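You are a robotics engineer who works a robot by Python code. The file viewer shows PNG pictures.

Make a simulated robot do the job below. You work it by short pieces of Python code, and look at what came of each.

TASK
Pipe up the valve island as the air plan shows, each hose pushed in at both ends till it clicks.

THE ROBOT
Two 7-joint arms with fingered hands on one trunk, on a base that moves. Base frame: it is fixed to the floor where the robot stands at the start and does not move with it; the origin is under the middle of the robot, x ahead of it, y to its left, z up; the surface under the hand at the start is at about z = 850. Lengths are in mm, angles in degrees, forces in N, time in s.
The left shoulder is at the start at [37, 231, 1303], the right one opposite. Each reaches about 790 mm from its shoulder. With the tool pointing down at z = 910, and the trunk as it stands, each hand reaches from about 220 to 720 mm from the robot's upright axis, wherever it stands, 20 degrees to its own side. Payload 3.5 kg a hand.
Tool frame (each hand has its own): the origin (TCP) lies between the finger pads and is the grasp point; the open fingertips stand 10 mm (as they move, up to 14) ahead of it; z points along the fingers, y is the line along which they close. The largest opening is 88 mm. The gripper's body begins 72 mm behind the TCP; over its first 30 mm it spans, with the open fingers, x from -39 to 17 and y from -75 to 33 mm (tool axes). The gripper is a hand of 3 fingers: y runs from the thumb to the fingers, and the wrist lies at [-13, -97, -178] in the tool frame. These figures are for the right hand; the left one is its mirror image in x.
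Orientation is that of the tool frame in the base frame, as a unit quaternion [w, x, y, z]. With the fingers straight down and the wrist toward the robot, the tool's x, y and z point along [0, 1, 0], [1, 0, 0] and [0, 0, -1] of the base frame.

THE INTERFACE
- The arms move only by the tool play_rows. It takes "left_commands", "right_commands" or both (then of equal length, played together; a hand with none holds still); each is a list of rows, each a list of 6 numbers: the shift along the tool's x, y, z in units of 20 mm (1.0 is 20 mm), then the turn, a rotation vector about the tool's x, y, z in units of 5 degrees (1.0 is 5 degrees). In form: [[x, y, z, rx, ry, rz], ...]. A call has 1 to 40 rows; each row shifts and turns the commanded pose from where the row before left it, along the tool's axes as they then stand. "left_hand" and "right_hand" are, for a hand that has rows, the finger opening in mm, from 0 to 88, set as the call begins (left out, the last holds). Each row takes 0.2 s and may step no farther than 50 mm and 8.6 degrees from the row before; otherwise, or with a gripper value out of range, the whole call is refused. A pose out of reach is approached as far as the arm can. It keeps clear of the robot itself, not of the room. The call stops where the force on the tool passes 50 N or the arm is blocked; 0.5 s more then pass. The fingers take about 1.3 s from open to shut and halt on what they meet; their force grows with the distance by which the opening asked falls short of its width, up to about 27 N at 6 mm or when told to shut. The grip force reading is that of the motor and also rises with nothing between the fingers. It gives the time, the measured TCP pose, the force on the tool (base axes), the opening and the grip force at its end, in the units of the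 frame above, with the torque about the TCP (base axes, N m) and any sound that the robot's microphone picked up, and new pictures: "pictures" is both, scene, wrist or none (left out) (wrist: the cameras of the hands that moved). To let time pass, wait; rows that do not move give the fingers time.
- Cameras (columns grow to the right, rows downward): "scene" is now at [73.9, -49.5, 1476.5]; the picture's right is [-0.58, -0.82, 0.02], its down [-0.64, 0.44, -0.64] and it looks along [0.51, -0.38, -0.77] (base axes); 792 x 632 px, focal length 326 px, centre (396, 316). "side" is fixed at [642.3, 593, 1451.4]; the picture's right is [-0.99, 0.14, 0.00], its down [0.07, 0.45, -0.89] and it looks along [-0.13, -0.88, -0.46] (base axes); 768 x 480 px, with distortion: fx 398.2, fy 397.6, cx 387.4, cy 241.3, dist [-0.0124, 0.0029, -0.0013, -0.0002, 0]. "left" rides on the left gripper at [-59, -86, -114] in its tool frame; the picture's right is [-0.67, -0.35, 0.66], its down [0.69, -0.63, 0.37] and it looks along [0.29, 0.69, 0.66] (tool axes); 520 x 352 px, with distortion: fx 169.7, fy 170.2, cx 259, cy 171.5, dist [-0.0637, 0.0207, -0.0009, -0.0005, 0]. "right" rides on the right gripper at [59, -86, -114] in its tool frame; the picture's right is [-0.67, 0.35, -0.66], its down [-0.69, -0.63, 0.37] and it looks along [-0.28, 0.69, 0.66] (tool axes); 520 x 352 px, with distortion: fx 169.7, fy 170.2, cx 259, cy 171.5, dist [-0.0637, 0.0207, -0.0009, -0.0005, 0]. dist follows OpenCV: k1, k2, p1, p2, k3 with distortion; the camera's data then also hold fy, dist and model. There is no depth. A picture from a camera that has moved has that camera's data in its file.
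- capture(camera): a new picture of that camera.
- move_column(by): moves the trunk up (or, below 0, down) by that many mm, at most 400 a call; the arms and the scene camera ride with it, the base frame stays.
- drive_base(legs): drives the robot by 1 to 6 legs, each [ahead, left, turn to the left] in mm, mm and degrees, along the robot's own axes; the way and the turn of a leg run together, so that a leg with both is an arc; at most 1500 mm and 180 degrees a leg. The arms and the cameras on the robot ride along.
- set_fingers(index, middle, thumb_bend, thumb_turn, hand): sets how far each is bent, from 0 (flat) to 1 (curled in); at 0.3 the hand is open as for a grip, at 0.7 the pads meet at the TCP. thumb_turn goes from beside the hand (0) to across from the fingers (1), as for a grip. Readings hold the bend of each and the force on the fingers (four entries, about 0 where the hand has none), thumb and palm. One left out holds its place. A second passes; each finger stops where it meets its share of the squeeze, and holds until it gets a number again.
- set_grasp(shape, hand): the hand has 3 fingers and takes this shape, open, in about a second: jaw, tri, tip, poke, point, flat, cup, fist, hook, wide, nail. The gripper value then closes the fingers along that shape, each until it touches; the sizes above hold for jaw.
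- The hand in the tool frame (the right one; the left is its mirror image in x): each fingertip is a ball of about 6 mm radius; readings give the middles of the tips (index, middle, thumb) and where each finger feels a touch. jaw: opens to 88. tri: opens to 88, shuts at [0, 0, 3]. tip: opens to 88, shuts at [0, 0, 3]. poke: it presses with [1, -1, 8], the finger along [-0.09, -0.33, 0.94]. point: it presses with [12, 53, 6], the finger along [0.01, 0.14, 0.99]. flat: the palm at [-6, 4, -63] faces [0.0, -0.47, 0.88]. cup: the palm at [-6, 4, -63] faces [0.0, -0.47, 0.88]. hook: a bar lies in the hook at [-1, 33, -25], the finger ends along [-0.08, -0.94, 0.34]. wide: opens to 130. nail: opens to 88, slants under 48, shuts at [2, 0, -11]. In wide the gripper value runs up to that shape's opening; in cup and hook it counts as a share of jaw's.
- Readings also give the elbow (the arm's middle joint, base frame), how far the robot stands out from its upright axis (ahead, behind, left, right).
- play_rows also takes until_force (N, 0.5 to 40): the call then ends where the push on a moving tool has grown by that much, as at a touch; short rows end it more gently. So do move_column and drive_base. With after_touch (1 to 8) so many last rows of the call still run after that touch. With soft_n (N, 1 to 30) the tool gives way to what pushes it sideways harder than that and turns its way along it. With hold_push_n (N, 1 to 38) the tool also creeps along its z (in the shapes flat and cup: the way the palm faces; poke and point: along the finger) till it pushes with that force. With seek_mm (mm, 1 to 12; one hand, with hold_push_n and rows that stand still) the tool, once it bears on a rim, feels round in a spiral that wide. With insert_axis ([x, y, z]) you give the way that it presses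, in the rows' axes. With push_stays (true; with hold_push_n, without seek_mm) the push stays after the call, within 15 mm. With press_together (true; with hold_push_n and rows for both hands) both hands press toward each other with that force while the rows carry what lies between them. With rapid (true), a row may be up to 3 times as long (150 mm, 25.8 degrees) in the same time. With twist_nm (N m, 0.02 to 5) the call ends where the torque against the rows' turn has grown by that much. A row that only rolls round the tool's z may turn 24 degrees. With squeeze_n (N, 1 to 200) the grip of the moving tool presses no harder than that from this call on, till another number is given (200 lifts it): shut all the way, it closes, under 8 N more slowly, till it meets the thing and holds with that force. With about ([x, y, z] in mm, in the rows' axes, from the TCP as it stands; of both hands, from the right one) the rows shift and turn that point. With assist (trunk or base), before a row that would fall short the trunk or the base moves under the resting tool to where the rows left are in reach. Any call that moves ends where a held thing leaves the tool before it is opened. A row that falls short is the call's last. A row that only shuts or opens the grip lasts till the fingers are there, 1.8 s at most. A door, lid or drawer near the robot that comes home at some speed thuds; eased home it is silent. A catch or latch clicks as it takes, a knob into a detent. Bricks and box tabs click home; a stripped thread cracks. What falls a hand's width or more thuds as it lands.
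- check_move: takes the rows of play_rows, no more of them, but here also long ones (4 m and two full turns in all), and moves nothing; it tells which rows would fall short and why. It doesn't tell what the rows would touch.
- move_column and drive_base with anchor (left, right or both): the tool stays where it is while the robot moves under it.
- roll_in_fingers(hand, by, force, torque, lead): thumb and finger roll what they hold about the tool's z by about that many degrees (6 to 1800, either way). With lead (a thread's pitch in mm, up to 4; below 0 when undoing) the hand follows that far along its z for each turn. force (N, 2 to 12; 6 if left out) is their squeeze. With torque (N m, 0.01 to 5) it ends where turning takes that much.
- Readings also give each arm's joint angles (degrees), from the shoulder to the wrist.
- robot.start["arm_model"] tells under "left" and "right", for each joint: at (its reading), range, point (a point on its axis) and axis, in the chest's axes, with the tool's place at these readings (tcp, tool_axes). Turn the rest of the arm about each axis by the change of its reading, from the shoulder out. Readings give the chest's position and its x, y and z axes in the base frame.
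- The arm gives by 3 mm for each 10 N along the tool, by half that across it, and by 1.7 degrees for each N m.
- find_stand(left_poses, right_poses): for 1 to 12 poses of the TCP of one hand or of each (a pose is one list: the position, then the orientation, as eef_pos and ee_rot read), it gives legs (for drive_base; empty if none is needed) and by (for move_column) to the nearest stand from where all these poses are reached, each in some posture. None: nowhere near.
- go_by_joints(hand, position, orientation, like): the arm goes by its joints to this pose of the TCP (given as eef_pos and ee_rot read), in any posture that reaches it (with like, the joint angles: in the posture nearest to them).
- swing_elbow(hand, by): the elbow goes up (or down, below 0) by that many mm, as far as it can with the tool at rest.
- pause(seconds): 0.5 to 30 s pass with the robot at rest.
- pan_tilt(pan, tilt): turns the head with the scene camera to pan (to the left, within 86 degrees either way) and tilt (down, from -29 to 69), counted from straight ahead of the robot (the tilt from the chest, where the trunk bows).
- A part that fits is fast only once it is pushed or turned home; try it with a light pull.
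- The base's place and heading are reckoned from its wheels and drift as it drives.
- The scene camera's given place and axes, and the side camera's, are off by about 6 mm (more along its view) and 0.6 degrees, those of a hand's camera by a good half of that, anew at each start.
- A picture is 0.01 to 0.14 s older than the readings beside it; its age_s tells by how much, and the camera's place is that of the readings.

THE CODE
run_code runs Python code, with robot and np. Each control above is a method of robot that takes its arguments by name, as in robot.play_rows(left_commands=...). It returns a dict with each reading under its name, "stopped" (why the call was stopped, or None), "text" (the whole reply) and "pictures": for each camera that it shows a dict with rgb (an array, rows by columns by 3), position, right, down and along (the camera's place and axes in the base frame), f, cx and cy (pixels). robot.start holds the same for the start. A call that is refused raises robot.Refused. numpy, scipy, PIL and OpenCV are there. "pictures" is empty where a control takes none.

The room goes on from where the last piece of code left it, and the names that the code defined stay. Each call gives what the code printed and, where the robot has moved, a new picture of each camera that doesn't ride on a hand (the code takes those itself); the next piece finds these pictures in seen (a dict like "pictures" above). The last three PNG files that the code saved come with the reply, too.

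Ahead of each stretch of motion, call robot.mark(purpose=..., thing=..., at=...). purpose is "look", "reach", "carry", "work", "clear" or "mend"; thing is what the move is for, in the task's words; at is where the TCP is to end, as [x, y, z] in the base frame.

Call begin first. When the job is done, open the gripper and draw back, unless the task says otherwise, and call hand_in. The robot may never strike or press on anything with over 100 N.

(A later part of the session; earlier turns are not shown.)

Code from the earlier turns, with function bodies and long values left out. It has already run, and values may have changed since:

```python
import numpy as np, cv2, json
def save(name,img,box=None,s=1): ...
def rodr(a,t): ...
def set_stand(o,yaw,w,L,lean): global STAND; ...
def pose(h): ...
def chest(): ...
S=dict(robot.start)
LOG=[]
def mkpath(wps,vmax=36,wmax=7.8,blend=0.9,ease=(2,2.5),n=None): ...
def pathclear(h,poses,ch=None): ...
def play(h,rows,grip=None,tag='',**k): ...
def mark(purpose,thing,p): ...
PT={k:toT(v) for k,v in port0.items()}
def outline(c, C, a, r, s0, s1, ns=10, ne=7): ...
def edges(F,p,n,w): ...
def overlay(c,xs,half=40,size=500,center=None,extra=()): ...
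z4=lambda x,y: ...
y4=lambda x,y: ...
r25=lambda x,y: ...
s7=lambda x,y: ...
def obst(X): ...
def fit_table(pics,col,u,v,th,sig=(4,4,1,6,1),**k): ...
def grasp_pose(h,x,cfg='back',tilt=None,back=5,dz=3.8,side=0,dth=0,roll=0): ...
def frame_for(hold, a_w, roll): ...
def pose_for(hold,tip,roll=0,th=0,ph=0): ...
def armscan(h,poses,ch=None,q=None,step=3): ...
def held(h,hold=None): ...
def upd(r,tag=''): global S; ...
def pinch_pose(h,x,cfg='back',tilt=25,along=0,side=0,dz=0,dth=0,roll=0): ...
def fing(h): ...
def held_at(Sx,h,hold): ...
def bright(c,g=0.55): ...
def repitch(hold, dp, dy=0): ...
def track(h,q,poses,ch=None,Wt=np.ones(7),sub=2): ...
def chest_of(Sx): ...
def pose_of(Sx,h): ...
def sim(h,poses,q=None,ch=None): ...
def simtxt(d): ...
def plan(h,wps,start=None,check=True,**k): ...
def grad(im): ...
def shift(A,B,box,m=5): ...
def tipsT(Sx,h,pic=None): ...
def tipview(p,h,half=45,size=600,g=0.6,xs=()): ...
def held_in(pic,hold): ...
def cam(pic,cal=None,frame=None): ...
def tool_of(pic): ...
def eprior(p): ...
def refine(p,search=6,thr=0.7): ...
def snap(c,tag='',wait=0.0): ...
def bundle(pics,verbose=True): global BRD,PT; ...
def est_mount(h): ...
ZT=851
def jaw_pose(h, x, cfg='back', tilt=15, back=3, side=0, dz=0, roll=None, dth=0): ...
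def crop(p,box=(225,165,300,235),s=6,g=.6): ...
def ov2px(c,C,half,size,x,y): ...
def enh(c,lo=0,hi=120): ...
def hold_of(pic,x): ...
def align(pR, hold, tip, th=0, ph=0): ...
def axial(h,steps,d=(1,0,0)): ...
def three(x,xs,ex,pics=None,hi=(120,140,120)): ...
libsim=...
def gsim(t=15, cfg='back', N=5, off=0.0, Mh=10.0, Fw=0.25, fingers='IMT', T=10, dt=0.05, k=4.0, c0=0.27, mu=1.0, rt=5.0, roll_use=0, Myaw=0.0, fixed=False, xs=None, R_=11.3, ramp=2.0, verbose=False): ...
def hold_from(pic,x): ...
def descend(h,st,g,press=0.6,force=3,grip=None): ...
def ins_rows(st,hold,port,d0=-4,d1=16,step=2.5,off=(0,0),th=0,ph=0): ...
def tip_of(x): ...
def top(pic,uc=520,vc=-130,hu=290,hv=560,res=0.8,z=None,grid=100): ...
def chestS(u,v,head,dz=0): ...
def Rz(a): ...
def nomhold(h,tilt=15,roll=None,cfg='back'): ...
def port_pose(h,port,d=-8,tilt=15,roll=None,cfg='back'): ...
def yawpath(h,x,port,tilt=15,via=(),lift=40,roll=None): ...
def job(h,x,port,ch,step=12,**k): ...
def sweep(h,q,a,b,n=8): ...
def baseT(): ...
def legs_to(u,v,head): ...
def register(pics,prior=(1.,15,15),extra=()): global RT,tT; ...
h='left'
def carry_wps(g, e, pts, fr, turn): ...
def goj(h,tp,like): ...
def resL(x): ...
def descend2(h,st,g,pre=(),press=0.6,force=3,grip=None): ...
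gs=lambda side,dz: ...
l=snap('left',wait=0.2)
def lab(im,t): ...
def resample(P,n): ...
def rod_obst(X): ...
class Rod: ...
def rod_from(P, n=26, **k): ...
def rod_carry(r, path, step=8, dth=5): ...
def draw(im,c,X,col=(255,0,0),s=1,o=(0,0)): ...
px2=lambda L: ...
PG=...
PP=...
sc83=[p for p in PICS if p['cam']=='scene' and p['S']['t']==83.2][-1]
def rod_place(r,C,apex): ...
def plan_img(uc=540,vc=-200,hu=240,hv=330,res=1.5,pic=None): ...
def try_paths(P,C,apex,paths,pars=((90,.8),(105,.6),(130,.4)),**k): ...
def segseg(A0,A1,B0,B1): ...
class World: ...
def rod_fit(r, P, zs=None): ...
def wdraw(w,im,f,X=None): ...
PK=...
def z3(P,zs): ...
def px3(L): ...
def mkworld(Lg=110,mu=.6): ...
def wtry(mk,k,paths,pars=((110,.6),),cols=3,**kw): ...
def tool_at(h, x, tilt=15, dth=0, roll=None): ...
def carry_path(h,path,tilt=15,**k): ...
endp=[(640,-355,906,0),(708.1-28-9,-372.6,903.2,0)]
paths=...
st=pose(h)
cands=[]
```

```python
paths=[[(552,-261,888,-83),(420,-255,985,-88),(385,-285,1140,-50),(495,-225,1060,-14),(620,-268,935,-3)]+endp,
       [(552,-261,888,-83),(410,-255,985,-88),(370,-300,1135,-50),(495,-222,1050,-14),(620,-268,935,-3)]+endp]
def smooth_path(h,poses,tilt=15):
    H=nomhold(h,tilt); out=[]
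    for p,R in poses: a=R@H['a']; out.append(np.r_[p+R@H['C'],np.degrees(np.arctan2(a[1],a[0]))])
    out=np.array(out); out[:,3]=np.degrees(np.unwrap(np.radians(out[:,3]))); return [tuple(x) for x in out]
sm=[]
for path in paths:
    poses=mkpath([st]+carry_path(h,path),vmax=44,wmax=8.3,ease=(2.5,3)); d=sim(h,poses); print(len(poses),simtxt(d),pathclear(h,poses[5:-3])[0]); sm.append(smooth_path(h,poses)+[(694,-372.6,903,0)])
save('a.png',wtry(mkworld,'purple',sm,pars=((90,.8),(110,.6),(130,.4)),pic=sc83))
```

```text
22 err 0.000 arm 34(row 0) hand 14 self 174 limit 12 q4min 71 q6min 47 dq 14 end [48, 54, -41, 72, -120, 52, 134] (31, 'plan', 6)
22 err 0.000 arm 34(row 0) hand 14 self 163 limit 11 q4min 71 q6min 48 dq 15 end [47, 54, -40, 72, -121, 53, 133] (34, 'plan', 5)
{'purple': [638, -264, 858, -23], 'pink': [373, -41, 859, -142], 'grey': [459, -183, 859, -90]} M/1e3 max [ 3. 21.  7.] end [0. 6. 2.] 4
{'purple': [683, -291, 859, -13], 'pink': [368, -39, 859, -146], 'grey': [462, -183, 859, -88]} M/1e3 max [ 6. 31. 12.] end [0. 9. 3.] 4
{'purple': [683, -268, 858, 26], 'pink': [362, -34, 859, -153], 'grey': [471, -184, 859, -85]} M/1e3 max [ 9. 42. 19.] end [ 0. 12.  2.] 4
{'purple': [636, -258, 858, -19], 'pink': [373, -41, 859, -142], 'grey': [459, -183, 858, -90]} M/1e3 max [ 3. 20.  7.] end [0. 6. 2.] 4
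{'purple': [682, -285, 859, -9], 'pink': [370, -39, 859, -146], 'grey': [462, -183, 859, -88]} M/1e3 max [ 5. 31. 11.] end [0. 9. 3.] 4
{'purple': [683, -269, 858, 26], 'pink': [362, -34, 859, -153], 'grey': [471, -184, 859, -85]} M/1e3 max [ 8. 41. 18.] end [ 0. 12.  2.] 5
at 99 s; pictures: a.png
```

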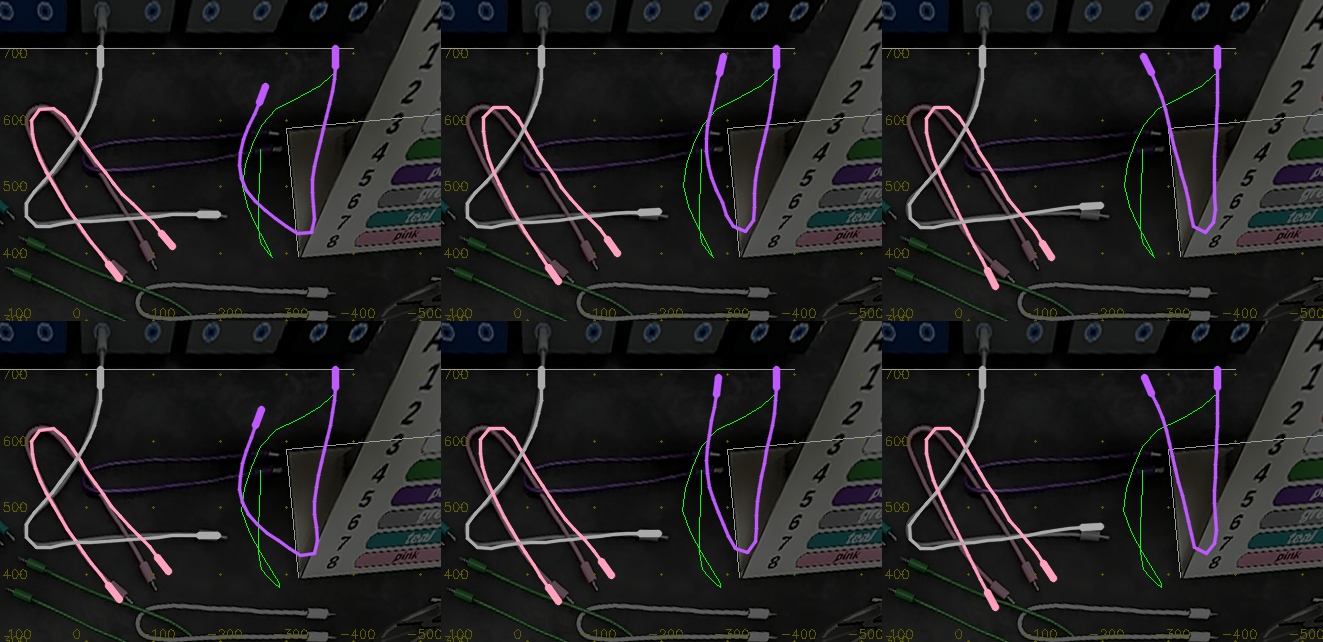

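```python
def close(h,press=0.4,N=5):
    R=pose(h)[1]; r=play(h,[[float(v) for v in R.T@[0,0,-press]/20]+[0,0,0]]+[[0]*6]*2,grip=0,squeeze_n=N); f=S[h+'_finger forces']; print('  fingers',f,S[h+'_fingertips'])
    return 4.2<S[h+'_gripper_width']<11 and f[4]>0.8
def pics3(h): 
    return snap(h),snap('scene'),snap('side')
path=paths[1]; st=tool_of(l); rows,poses,ok=plan(h,carry_path(h,path),start=st,vmax=44,wmax=8.3,ease=(3,3))
if ok:
    mark('carry','purple hose',poses[-1][0])
    if close(h):
        r=play(h,rows); print(S['left_finger forces'],S['left_fingertips'],S.get('left_touch'))
        l,s_,b=pics3(h); print(list(l['obs']))
        H=nomhold(h); x=held_in(l,H); print(x,tip_of(x)-PT['RIGHT'])
        save('a.png',np.hstack([overlay(bright(cam(l),.6),[x],32,700,extra=[(PT['RIGHT'],3.5)]),tipview(l,h,70,700)]))
```

```text
23 rows; every row is in reach | err 0.000 arm 32(row 0) hand 12 self 161 limit 11 q4min 71 q6min 48 dq 14 end [47, 54, -40, 72, -121, 53, 133] (13, 'island', 0)
left T [ 550.9 -257.8  861. ] q [ 45.  61. -52.  69. -92.  98.  23.] elbow [ 491.   14. 1119.] F [ 0.3 -0.4  1.5] w 10.7 gf 5.1 t 100.7
   {'left_mean force': [-0.32, -0.07, 3.08], 'left_touch': [[-5.6, 8.0, 5.1], [9.8, 4.6, 3.9], [-0.9, -8.6, 4.4]], 'right_mean force': [0.09, -0.24, -0.26], "left joints allow a turn about the tool's z of": [170.0, -90.0]}
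  fingers [4.7, 1.8, 0.0, 0.0, 5.2, 0.0] [[-4.7, 9.9, 3.1], [9.1, 10.7, 2.9], [-0.2, -11.8, 1.7]]
left T [ 383.8 -279.9 1085.4] q [ 45.  79. -28. 127. -86.  78. 100.] elbow [ 490.   78. 1202.] F [-0.3  0.1 -0.4] w 0.0 gf 1.1 t 103.2
  STOPPED stopped in row 11 (left hand): the held thing left the tool; the commanded pose is now the measured one
   {"left joints allow a turn about the tool's z of": [180.0, -50.0], 'heard': 'thud', 'stopped in row 11 (left hand)': 'the held thing left the tool; the commanded pose is now the measured one'}
[0.0, 0.0, 0.0, 0.1, 0.0, 0.0] [[-4.9, 4.2, 3.9], [9.2, 4.3, 3.8], [-1.4, -6.8, 3.5]] None
[]
[ 386.3 -283.6 1081.1  -63.1    0.1] [-308.9   64.   178.3]
at 103 s; pictures: scene, side, a.png
```

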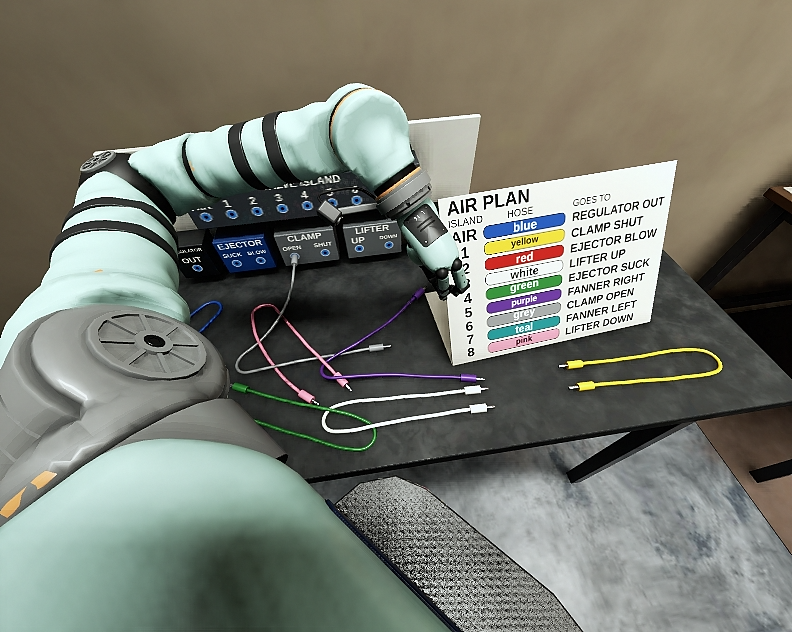

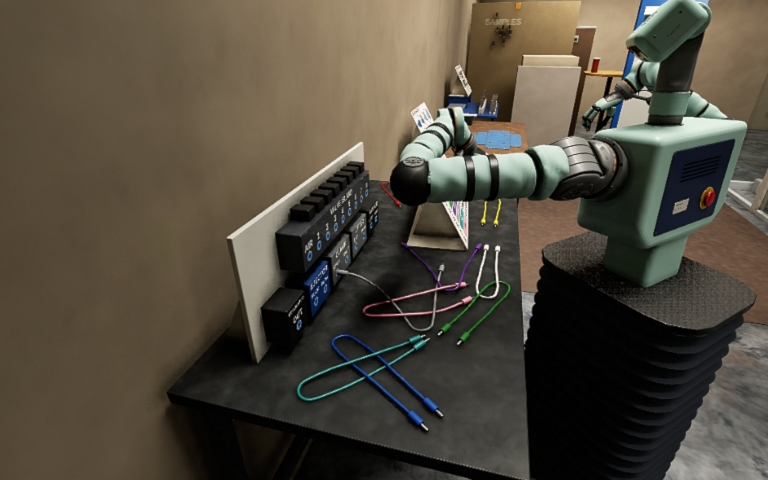

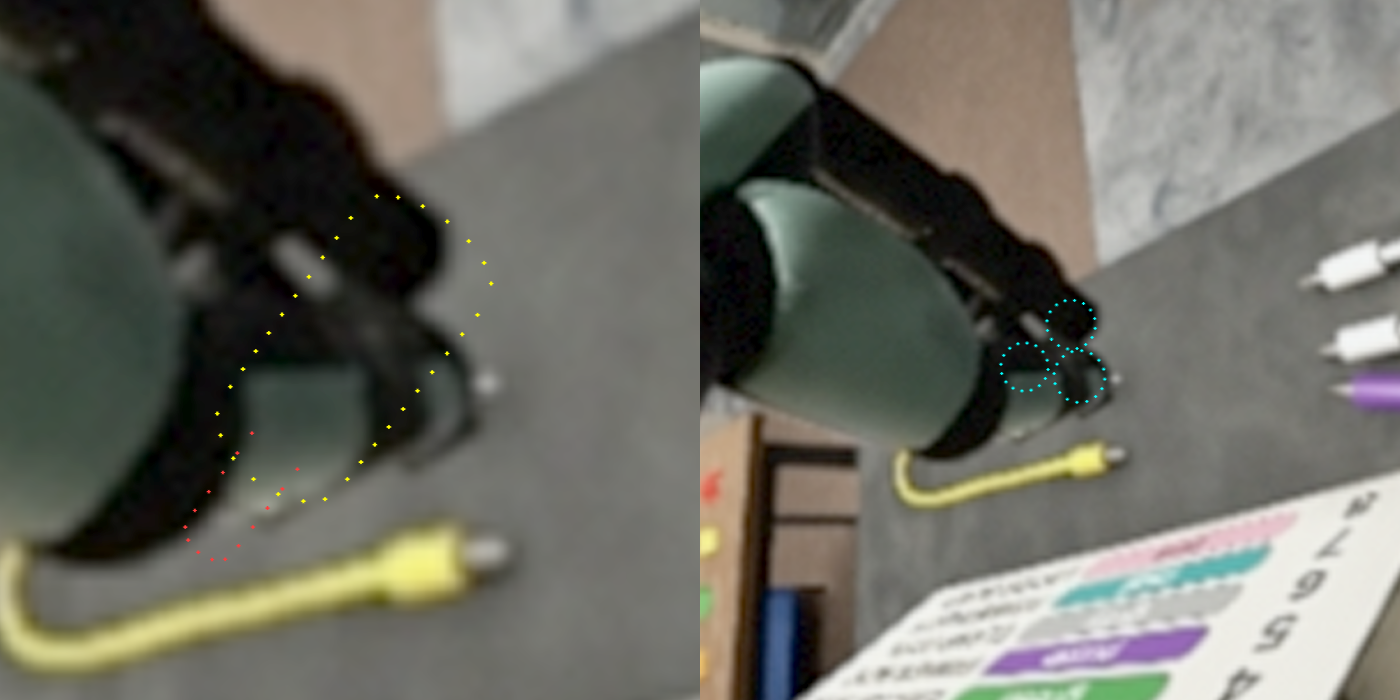

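```python
for i,(tag,Sx) in enumerate(LOG):
    hh='right' if Sx['t']<84 else 'left'
    if Sx[hh+'_gripper_width']>25: continue
    T_,p_,R_=tipsT(Sx,hh); tt=Sx.get(hh+'_touch'); tp=np.array(Sx[hh+'_fingertips'])
    d=[None if (tt is None or t is None) else (np.array(t)-q).round(1).tolist() for t,q in zip(tt or [None]*3,tp)]
    print(i,Sx['t'],Sx[hh+'_shape'],'z',p_[2].round(),'w',Sx[hh+'_gripper_width'],'gf',Sx[hh+'_grip_force'],'bend',Sx[hh+'_bend'],'F',[Sx[hh+'_finger forces'][j] for j in (0,1,4)],'gap',(0.64*tp[0,1]+.36*tp[1,1]-tp[2,1]).round(1),'touch-tip',d,Sx.get(hh+'_mean force'),(Sx['stopped'] or '')[:50])
save('a.png',top(s_,uc=480,vc=-150,hu=200,hv=270,res=0.38,grid=50)); save('b.png',bright(cam(l))['rgb'],s=2.5)
```

```text
3 6.9 jaw z 879.0 w 22.4 gf 0.0 bend [0.61, 0.61, 0.59, 1.0] F [0.0, 0.0, 0.0] gap 32.8 touch-tip [None, None, None] None 
4 9.4 jaw z 864.0 w 22.8 gf 0.1 bend [0.61, 0.61, 0.59, 1.0] F [0.0, 0.2, 0.0] gap 33.6 touch-tip [None, None, None] None 
5 10.7 jaw z 861.0 w 9.2 gf 26.8 bend [0.68, 0.69, 0.65, 1.0] F [14.3, 9.4, 23.0] gap 19.9 touch-tip [[-0.2, -4.1, 0.1], [0.9, -2.9, 2.1], [2.0, 4.8, 0.5]] [0.2, 0.02, 1.71] 
6 12.4 jaw z 909.0 w 0.0 gf 17.3 bend [0.67, 0.71, 0.7, 1.0] F [0.1, 0.1, 0.0] gap 6.5 touch-tip [[-0.7, -1.3, -1.1], [0.3, 4.4, 2.1], [0.1, -4.2, 1.5]] [0.2, 0.02, 1.71] stopped in row 7 (right hand): the held thing left
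8 15.5 tip z 874.0 w 19.1 gf 0.1 bend [0.63, 0.93, 0.62, 1.0] F [0.0, 0.0, 0.0] gap 20.8 touch-tip [None, None, None] None 
11 22.1 tip z 861.0 w 8.6 gf 5.4 bend [0.65, 0.93, 0.65, 1.0] F [6.9, 0.1, 5.8] gap 18.5 touch-tip [[0.2, -3.6, 0.1], None, [-0.5, 4.8, 0.4]] [-0.02, -0.13, 1.18] 
12 23.3 tip z 889.0 w 11.3 gf 5.4 bend [0.66, 1.0, 0.64, 1.0] F [4.6, 0.0, 4.7] gap 17.0 touch-tip [[-1.5, -4.4, 0.3], None, [0.9, 3.5, 0.6]] None 
13 24.4 tip z 889.0 w 8.3 gf 12.1 bend [0.66, 1.0, 0.66, 1.0] F [10.6, 0.0, 10.3] gap 16.9 touch-tip [[-0.2, -4.3, 1.0], None, [0.5, 3.9, 0.5]] [0.06, 0.29, -0.46] 
14 26.3 tip z 889.0 w 9.9 gf 12.3 bend [0.67, 1.0, 0.65, 1.0] F [11.5, 0.0, 11.3] gap 17.1 touch-tip [[0.7, -3.3, -0.9], None, [0.1, 3.1, 0.7]] [0.02, 0.25, -0.11] 
15 27.4 tip z 906.0 w 9.9 gf 12.2 bend [0.67, 1.0, 0.65, 1.0] F [11.6, 0.0, 11.2] gap 17.1 touch-tip [[0.3, -3.5, -0.6], None, [0.5, 3.3, 1.4]] None 
16 32.0 tip z 921.0 w 7.6 gf 18.0 bend [0.74, 1.0, 0.77, 1.0] F [0.1, 0.1, 0.1] gap -2.3 touch-tip [None, None, None] None 
22 49.3 jaw z 867.0 w 22.0 gf 0.0 bend [0.59, 0.59, 0.6, 1.0] F [0.0, 0.1, 0.0] gap 37.7 touch-tip [None, None, None] None 
23 51.0 jaw z 861.0 w 22.2 gf 0.2 bend [0.59, 0.59, 0.6, 1.0] F [0.0, 0.0, 0.0] gap 37.7 touch-tip [None, None, None] None stopped in row 6 (right hand): the force on the to
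24 52.2 jaw z 861.0 w 5.7 gf 11.8 bend [0.66, 0.67, 0.66, 1.0] F [9.7, 3.4, 12.3] gap 21.5 touch-tip [[-0.5, -3.9, 1.0], [0.1, -3.4, 1.6], [0.1, 4.3, 0.5]] [0.02, -0.15, 0.4] 
25 52.9 jaw z 871.0 w 5.0 gf 12.3 bend [0.66, 0.67, 0.66, 1.0] F [8.5, 4.1, 12.5] gap 19.9 touch-tip [[0.1, -2.4, -0.6], [1.2, -4.4, 1.5], [0.4, 3.5, 0.5]] None 
26 54.4 jaw z 871.0 w 5.0 gf 11.6 bend [0.66, 0.67, 0.66, 1.0] F [8.5, 4.1, 12.5] gap 19.9 touch-tip [[-0.3, -1.7, 0.5], [-0.3, -4.4, 1.3], [0.7, 3.6, 0.9]] [-0.01, 0.24, -0.19] 
27 57.3 jaw z 923.0 w 5.0 gf 12.1 bend [0.67, 0.69, 0.66, 1.0] F [9.6, 2.5, 12.3] gap 19.7 touch-tip [[1.5, -3.7, 0.0], [-1.0, -2.4, 2.1], [0.8, 3.0, 1.1]] None 
28 59.0 jaw z 923.0 w 5.5 gf 12.0 bend [0.66, 0.69, 0.65, 1.0] F [9.9, 2.8, 12.3] gap 20.2 touch-tip [[1.0, -5.4, -1.2], [0.3, -2.5, 2.5], [1.7, 3.0, 1.6]] [-0.02, -0.33, -0.23] 
29 61.6 jaw z 905.0 w 5.8 gf 11.4 bend [0.66, 0.68, 0.65, 1.0] F [8.6, 2.3, 11.1] gap 21.0 touch-tip [[-0.4, -4.4, -0.2], [0.5, -2.8, 3.3], [1.5, 4.7, 1.6]] None 
30 63.4 jaw z 911.0 w 4.5 gf 12.0 bend [0.68, 0.68, 0.66, 1.0] F [9.1, 2.2, 10.5] gap 17.6 touch-tip [[-0.5, -4.1, 0.9], [1.6, -2.2, 6.0], [1.4, 2.4, 3.0]] None 
31 64.7 jaw z 909.0 w 3.7 gf 11.7 bend [0.71, 0.71, 0.68, 1.0] F [0.0, 0.0, 0.0] gap 7.5 touch-tip [None, None, None] None stopped in row 4 (right hand): the force on the to
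32 66.8 jaw z 887.0 w 21.3 gf 0.1 bend [0.59, 0.59, 0.6, 1.0] F [0.0, 0.0, 0.1] gap 35.0 touch-tip [None, None, None] None 
33 69.8 jaw z 860.0 w 22.5 gf 0.1 bend [0.59, 0.59, 0.6, 1.0] F [0.1, 0.1, 2.1] gap 36.5 touch-tip [None, None, [3.3, -2.6, 7.2]] None 
34 70.7 jaw z 862.0 w 5.1 gf 5.0 bend [0.64, 0.65, 0.66, 1.0] F [5.4, 0.3, 1.6] gap 23.4 touch-tip [[2.4, 1.3, 4.7], [-0.4, -5.1, 0.7], [0.2, 4.8, 0.4]] [0.5, 0.3, 3.3] 
35 73.2 jaw z 903.0 w 7.2 gf 5.3 bend [0.67, 0.67, 0.66, 1.0] F [3.7, 2.8, 6.1] gap 22.2 touch-tip [[-0.6, -4.5, -0.7], [0.3, -4.4, -0.1], [-0.5, 3.6, 1.0]] None 
36 75.3 jaw z 907.0 w 5.2 gf 5.0 bend [0.66, 0.67, 0.67, 1.0] F [3.2, 3.0, 6.1] gap 22.6 touch-tip [[0.0, -4.2, 0.0], [0.3, -3.9, -1.0], [0.1, 5.7, 1.3]] None stopped in row 8 (right hand): the force on the to
37 77.4 jaw z 906.0 w 5.3 gf 19.4 bend [0.67, 0.67, 0.66, 1.0] F [12.8, 11.8, 21.4] gap 21.2 touch-tip [[0.7, -3.3, -0.9], [-2.1, -4.0, 1.3], [-1.7, 4.1, 0.3]] None 
38 78.9 jaw z 904.0 w 4.6 gf 19.3 bend [0.67, 0.67, 0.66, 1.0] F [10.4, 8.3, 18.5] gap 20.2 touch-tip [[-1.5, -2.3, -1.1], [0.3, -4.2, -0.4], [0.3, 4.2, -1.1]] [1.73, -1.23, -0.04] 
43 96.5 jaw z 882.0 w 23.6 gf 0.1 bend [0.59, 0.6, 0.59, 1.0] F [0.1, 0.0, 0.0] gap 34.2 touch-tip [None, None, None] None 
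44 99.4 jaw z 861.0 w 23.4 gf 0.1 bend [0.6, 0.6, 0.59, 1.0] F [0.1, 0.0, 2.0] gap 34.2 touch-tip [None, None, [-3.2, -3.3, 8.2]] None 
45 100.7 jaw z 861.0 w 10.7 gf 5.1 bend [0.67, 0.67, 0.64, 1.0] F [4.7, 1.8, 5.2] gap 22.0 touch-tip [[-0.9, -1.9, 2.0], [0.7, -6.1, 1.0], [-0.7, 3.2, 2.7]] [-0.32, -0.07, 3.08] 
46 103.2 jaw z 1085.0 w 0.0 gf 1.1 bend [0.69, 0.71, 0.69, 1.0] F [0.0, 0.0, 0.0] gap 11.0 touch-tip [None, None, None] None stopped in row 11 (left hand): the held thing left
at 103 s; pictures: a.png, b.png
```

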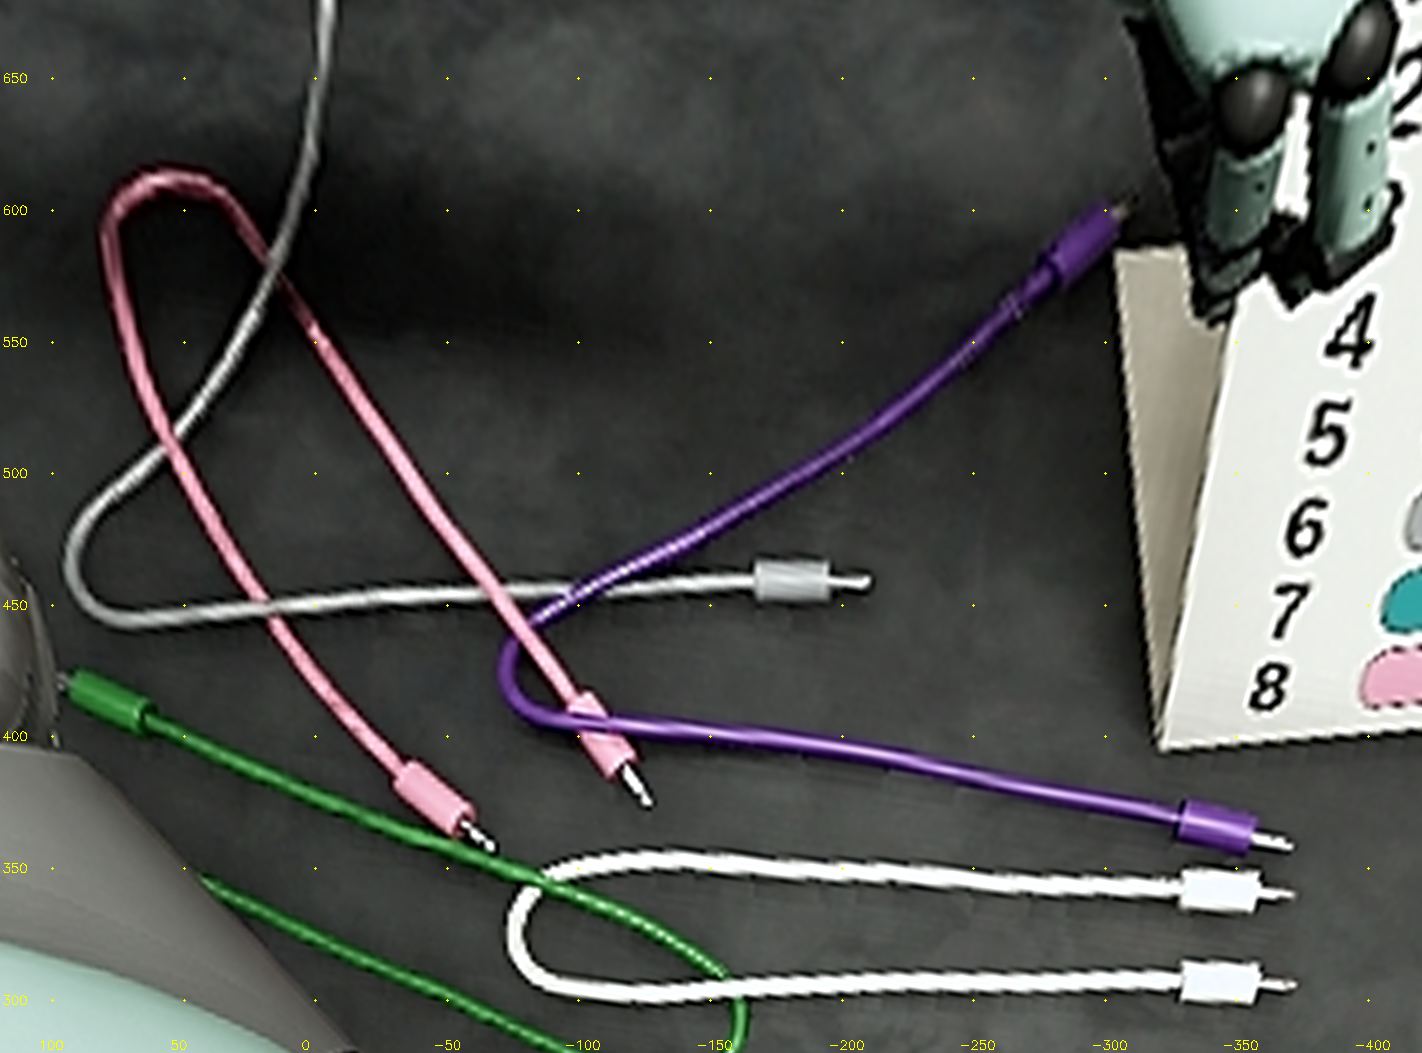

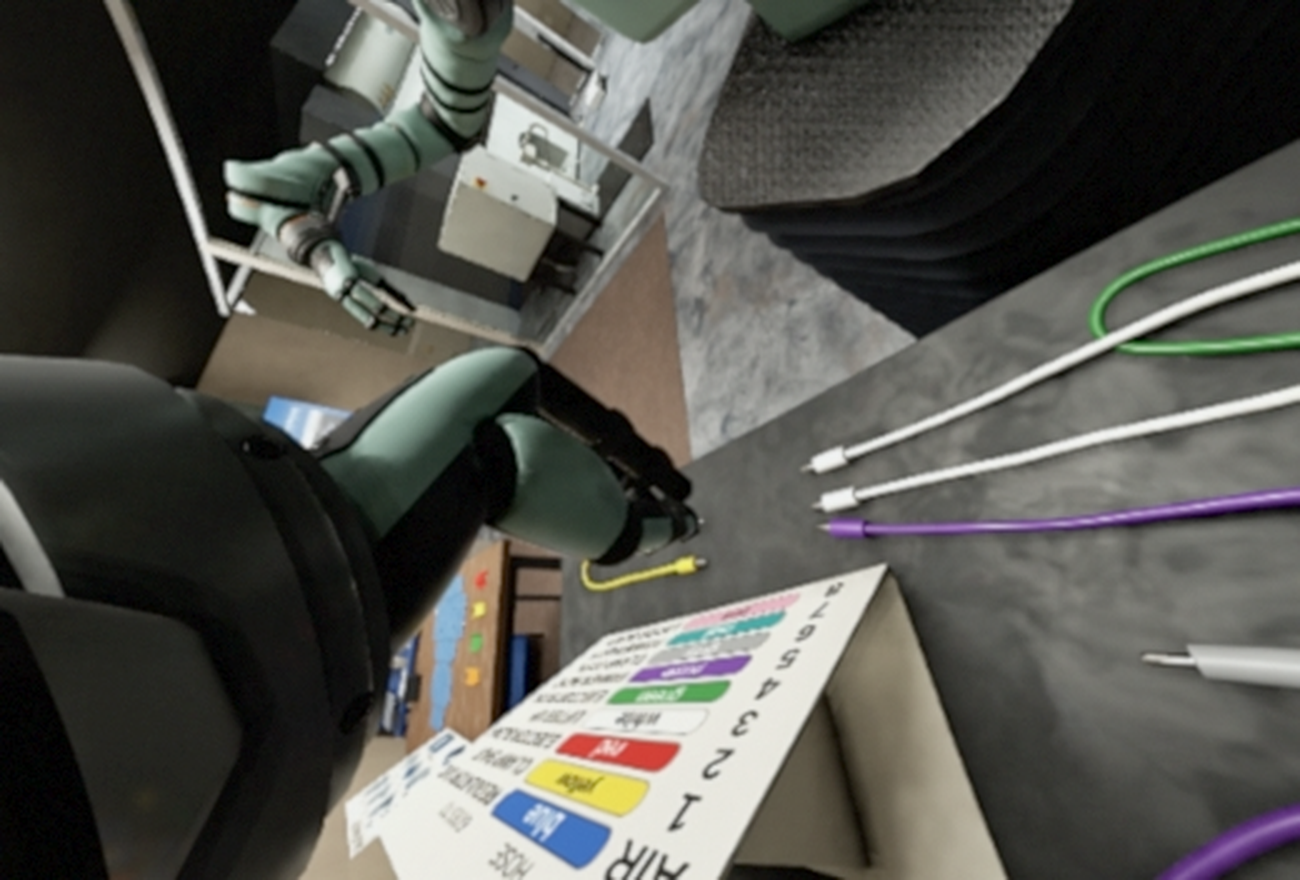

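```python
def pxf(uc,vc,hu,hv,res): return lambda L:[(uc+hu-y*res,vc+hv-x*res,ZT+z) for x,y,z in L]
q3=pxf(480,-150,200,270,.38)
CPU=q3([(1050,268,7),(960,368,4),(830,460,5),(680,535,9),(585,590,9),(530,632,4),(505,672,8),(540,715,14),(600,722,17),(800,745,9),(1000,788,4),(1180,820,7)])
CPK=q3([(578,700,7),(530,632,10),(490,582,9.5),(380,430,4),(278,282,3),(225,205,5),(165,180,8),(110,230,9),(130,340,10),(177,450,9.5),(272,612,3),(330,700,4),(402,772,7)])
CGR=[(681,-21,903),(640,-17,897),(600,-3,885),(565,18,873),(535,37,861),(510,55,854),(492,80,854),(467,93,855),(445,80,857),(445,50,859),(449,17,860),(455,-66,854),(457,-105,854),(459,-167,858)]
def mkworld(Lg=110,mu=.6):
    pu=rod_fit(rod_from(PP[::-1],Lg=Lg,mu=mu),CPU); pk=rod_fit(rod_from(PK,Lg=Lg,mu=mu),CPK); gr=rod_fit(rod_from(PG,Lg=Lg,mu=mu),CGR)
    w=World(dict(purple=pu,pink=pk,grey=gr),dict(grey=(PT['OPEN']+[-1,0,0],Rz(180))))
    for i in range(6): w.step()
    return w
path=[(588,-291,880,-53),(625,-325,900,-25),(650,-365,904,-3),(694,-372.6,903,0)]
save('a.png',wtry(mkworld,'purple',[path],pars=((90,.8),(110,.6),(130,.4)),pic=s_))
s2=snap('scene'); b=snap('side')
xp=fit_table([s_,s2],'purple',588,-291,-53); print(xp); g=jaw_pose(h,xp,'back',15); T_=np.array([[-4.6,17,3.4],[9.2,17,3.5],[0.5,-17.5,2]])@g[1].T+g[0]; print(T_)
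save('b.png',np.hstack([overlay(bright(cam(s_),.5),[xp],50,650,extra=[(t,5) for t in T_]),overlay(bright(cam(b),.5),[xp],50,650,extra=[(t,5) for t in T_])])); print(STAND)
```

```text
{'purple': [362, -355, 858, -114], 'pink': [374, -38, 859, -141], 'grey': [460, -183, 858, -93]} M/1e3 max [ 2.  7. 15.] end [ 1.  7. 11.] 3
{'purple': [359, -371, 858, -125], 'pink': [371, -38, 859, -145], 'grey': [519, -192, 857, -76]} M/1e3 max [ 3.  9. 23.] end [ 2.  8. 14.] 2
{'purple': [372, -359, 858, -123], 'pink': [367, -43, 859, -152], 'grey': [541, -195, 858, -70]} M/1e3 max [ 4. 12. 30.] end [ 2. 11. 30.] 2
[ 584.4 -288.9  857.9  -47.4   -0.1    7.    26. ]
[[ 566.9 -295.   857.9]
 [ 576.1 -304.7  861.4]
 [ 595.5 -275.   858.9]]
{'o': array([ 395.5, -318. ,  853. ]), 'R': array([[ 1. , -0.1,  0. ],
       [ 0.1,  1. ,  0. ],
       [ 0. ,  0. ,  1. ]]), 'w': 427, 'L': 303, 'Rp': array([[ 0.9,  0. ,  0.5],
       [ 0. ,  1. ,  0. ],
       [-0.5,  0. ,  0.9]])}
at 103 s; pictures: a.png, b.png
```

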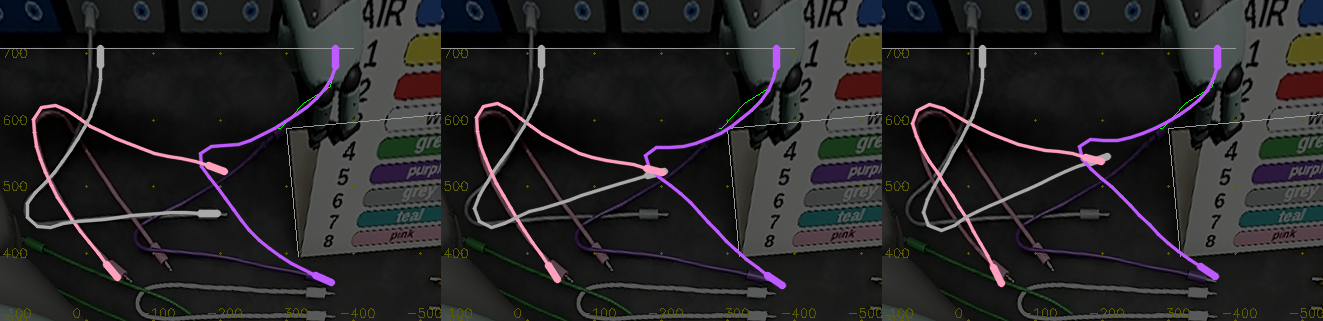

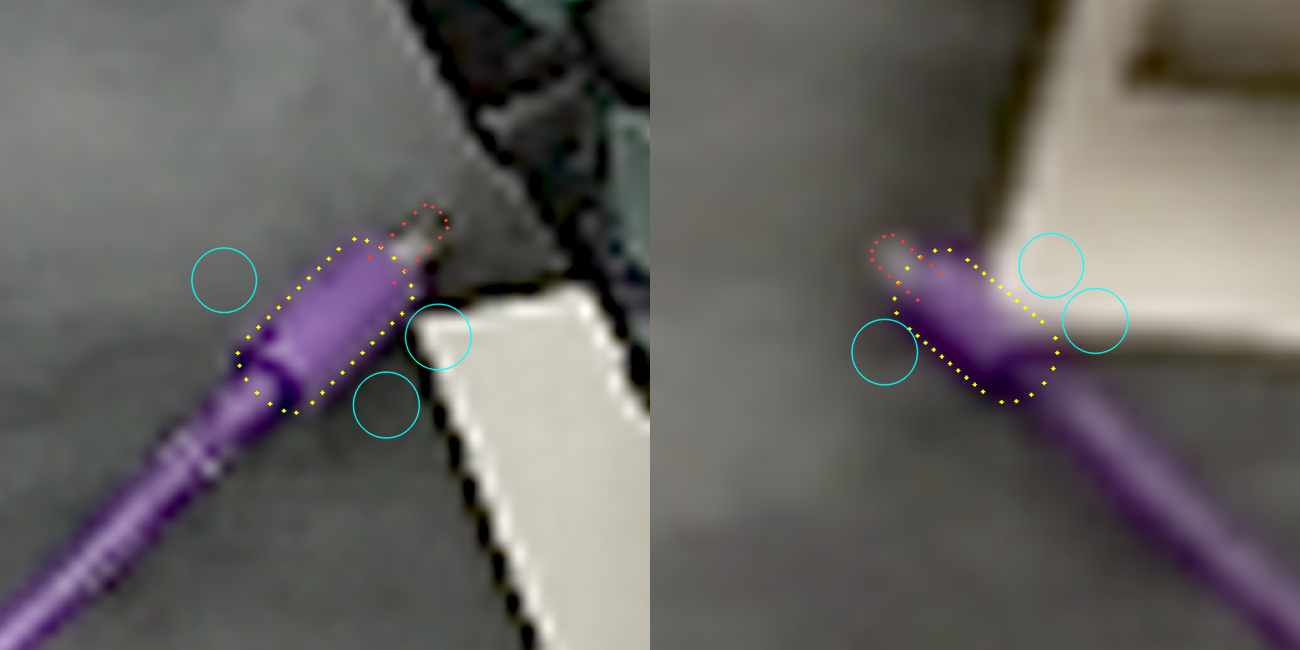

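```python
xp=np.array([584.6,-289.3,858,-48.5,0]); g=jaw_pose(h,xp,'back',15,side=1.5)
R0=pose(h)[1]
rows,poses,ok=plan(h,[(np.array([450,-235,1020.]),R0),(g[0]+[-25,32,70],g[1]),(g[0]+[0,0,24],g[1])],vmax=40,ease=(2,3.5))
if ok:
    mark('mend','purple hose',g[0])
    r=play(h,rows,grip=23,squeeze_n=5)
    l=snap('left',wait=0.3); s_=snap('scene'); print(list(l['obs']))
    T_,p_,R_=tipsT(S,h,l); print(T_,p_,g[0])
    save('a.png',np.hstack([tipview(l,h,55,700,xs=[xp]),tipview(s_,h,55,700,xs=[xp])])); save('b.png',bright(cam(l))['rgb'],s=2.5)
```

```text
11 rows; every row is in reach | err 0.000 arm 41(row 10) hand 21 self 198 limit 17 q4min 78 q6min 72 dq 7 end [37, 64, -39, 79, -89, 73, 65] (22, 'island', 0)
left T [ 583.3 -286.1  884.1] q [ 37.  64. -40.  79. -88.  73.  65.] elbow [ 482.   46. 1114.] F [ 0.1 -0.5  0.1] w 20.9 gf 0.0 t 105.8
   {"left joints allow a turn about the tool's z of": [210.0, -50.0]}
['LEFT', 'RIGHT']
[[ 568.9 -294.5  880.8]
 [ 578.1 -304.2  884.5]
 [ 597.7 -275.4  880.6]] [ 583.9 -286.1  884.7] [ 583.3 -285.4  861.5]
at 106 s; pictures: scene, side, a.png, b.png
```

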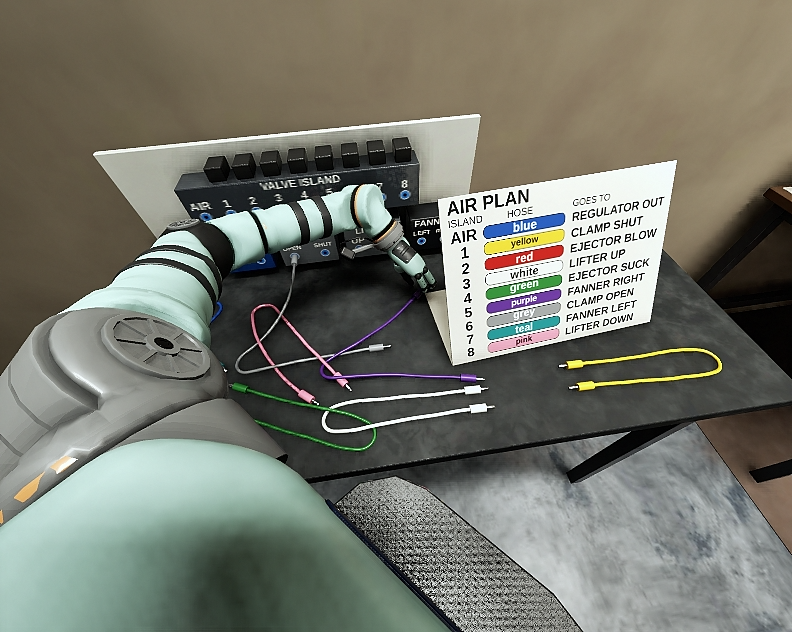

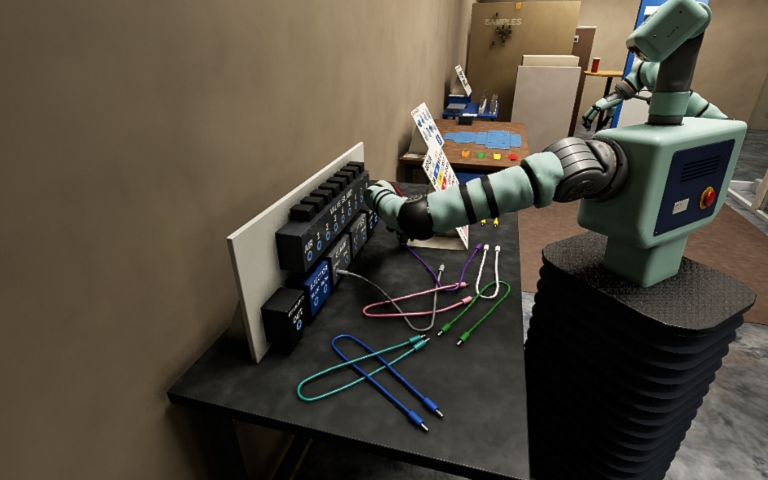

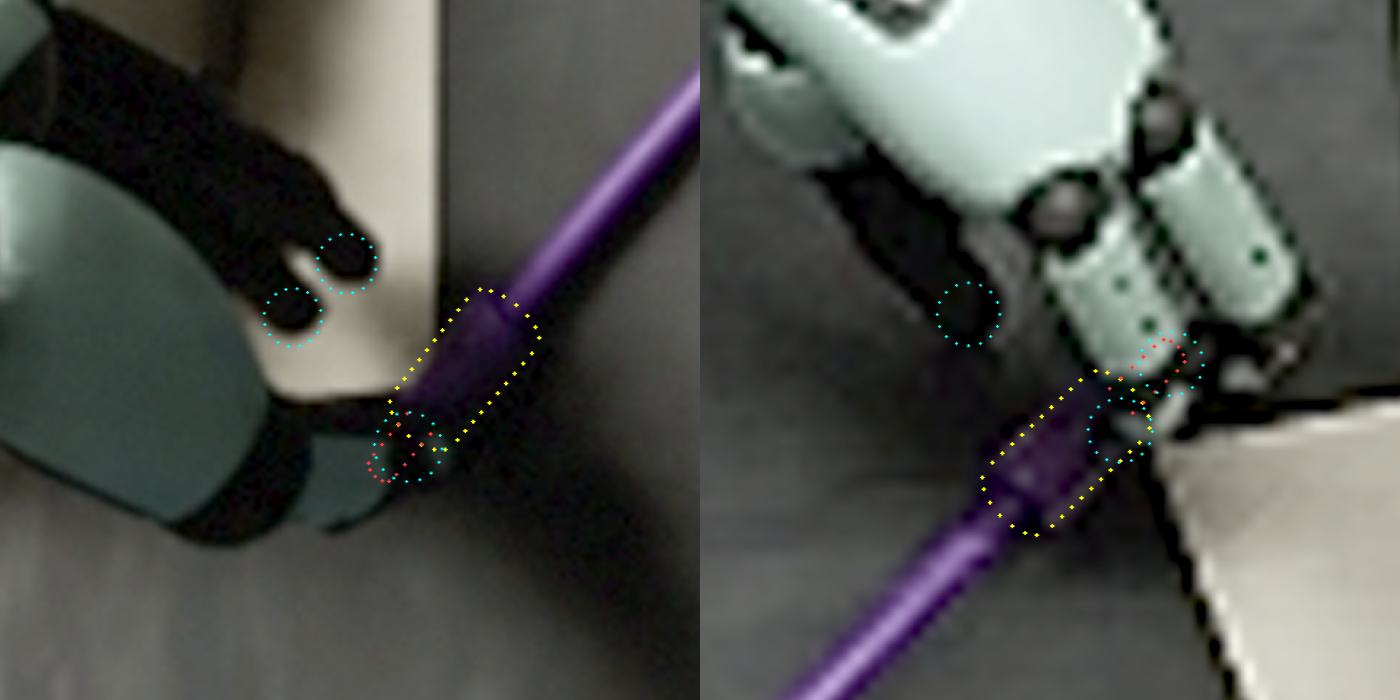

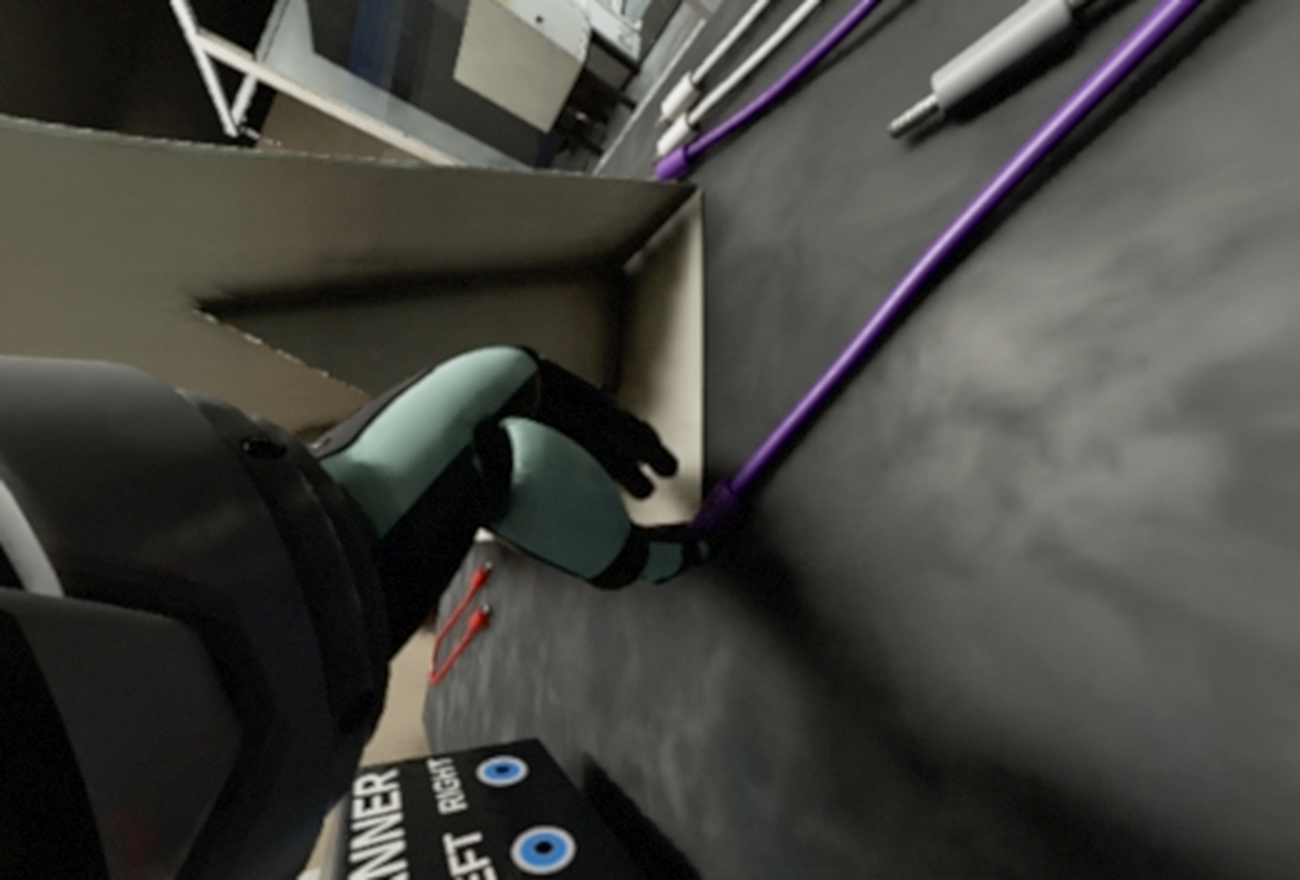

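```python
g=jaw_pose(h,xp,'back',15,side=2.5,roll=-1.8)
r=descend2(h,tool_of(l),g)
l=snap('left',wait=0.2); T_,p_,R_=tipsT(S,h,l); print(T_,p_,g[0],S['left_finger forces'],S.get('left_touch'))
save('a.png',tipview(l,h,45,650,xs=[xp]))
path=[(586,-287,880,-48),(622,-318,900,-25),(648,-362,905,-3),(708.1-28-9,-372.6,903.2,0)]
rows,poses,ok=plan(h,carry_path(h,path,roll=-1.8),start=tool_of(l),vmax=26,wmax=7,ease=(3,3))
```

```text
left T [ 583.6 -285.1  861.4] q [ 37.  62. -41.  77. -89.  71.  64.] elbow [ 482.   43. 1103.] F [-0.  -0.4  1.6] w 22.5 gf 0.0 t 109.2
   {'left_touch': [[-7.7, 18.6, 9.7], None, [-3.2, -21.0, 10.1]], "left joints allow a turn about the tool's z of": [210.0, -50.0], 'a touch in row 11; it went on from row 13': ''}
[[ 566.2 -292.3  857.2]
 [ 577.4 -302.1  860.7]
 [ 597.  -273.1  857.6]] [ 583.2 -283.9  861.4] [ 584.  -284.8  861.5] [0.4, 0.1, 0.0, 0.0, 1.4, 0.1] [[-7.7, 18.6, 9.7], None, [-3.2, -21.0, 10.1]]
11 rows; every row is in reach | err 0.000 arm 44(row 0) hand 22 self 253 limit 37 q4min 71 q6min 52 dq 10 end [49, 55, -43, 72, -120, 53, 134] (22, 'sbase', 6)
at 109 s; pictures: scene, side, a.png
```

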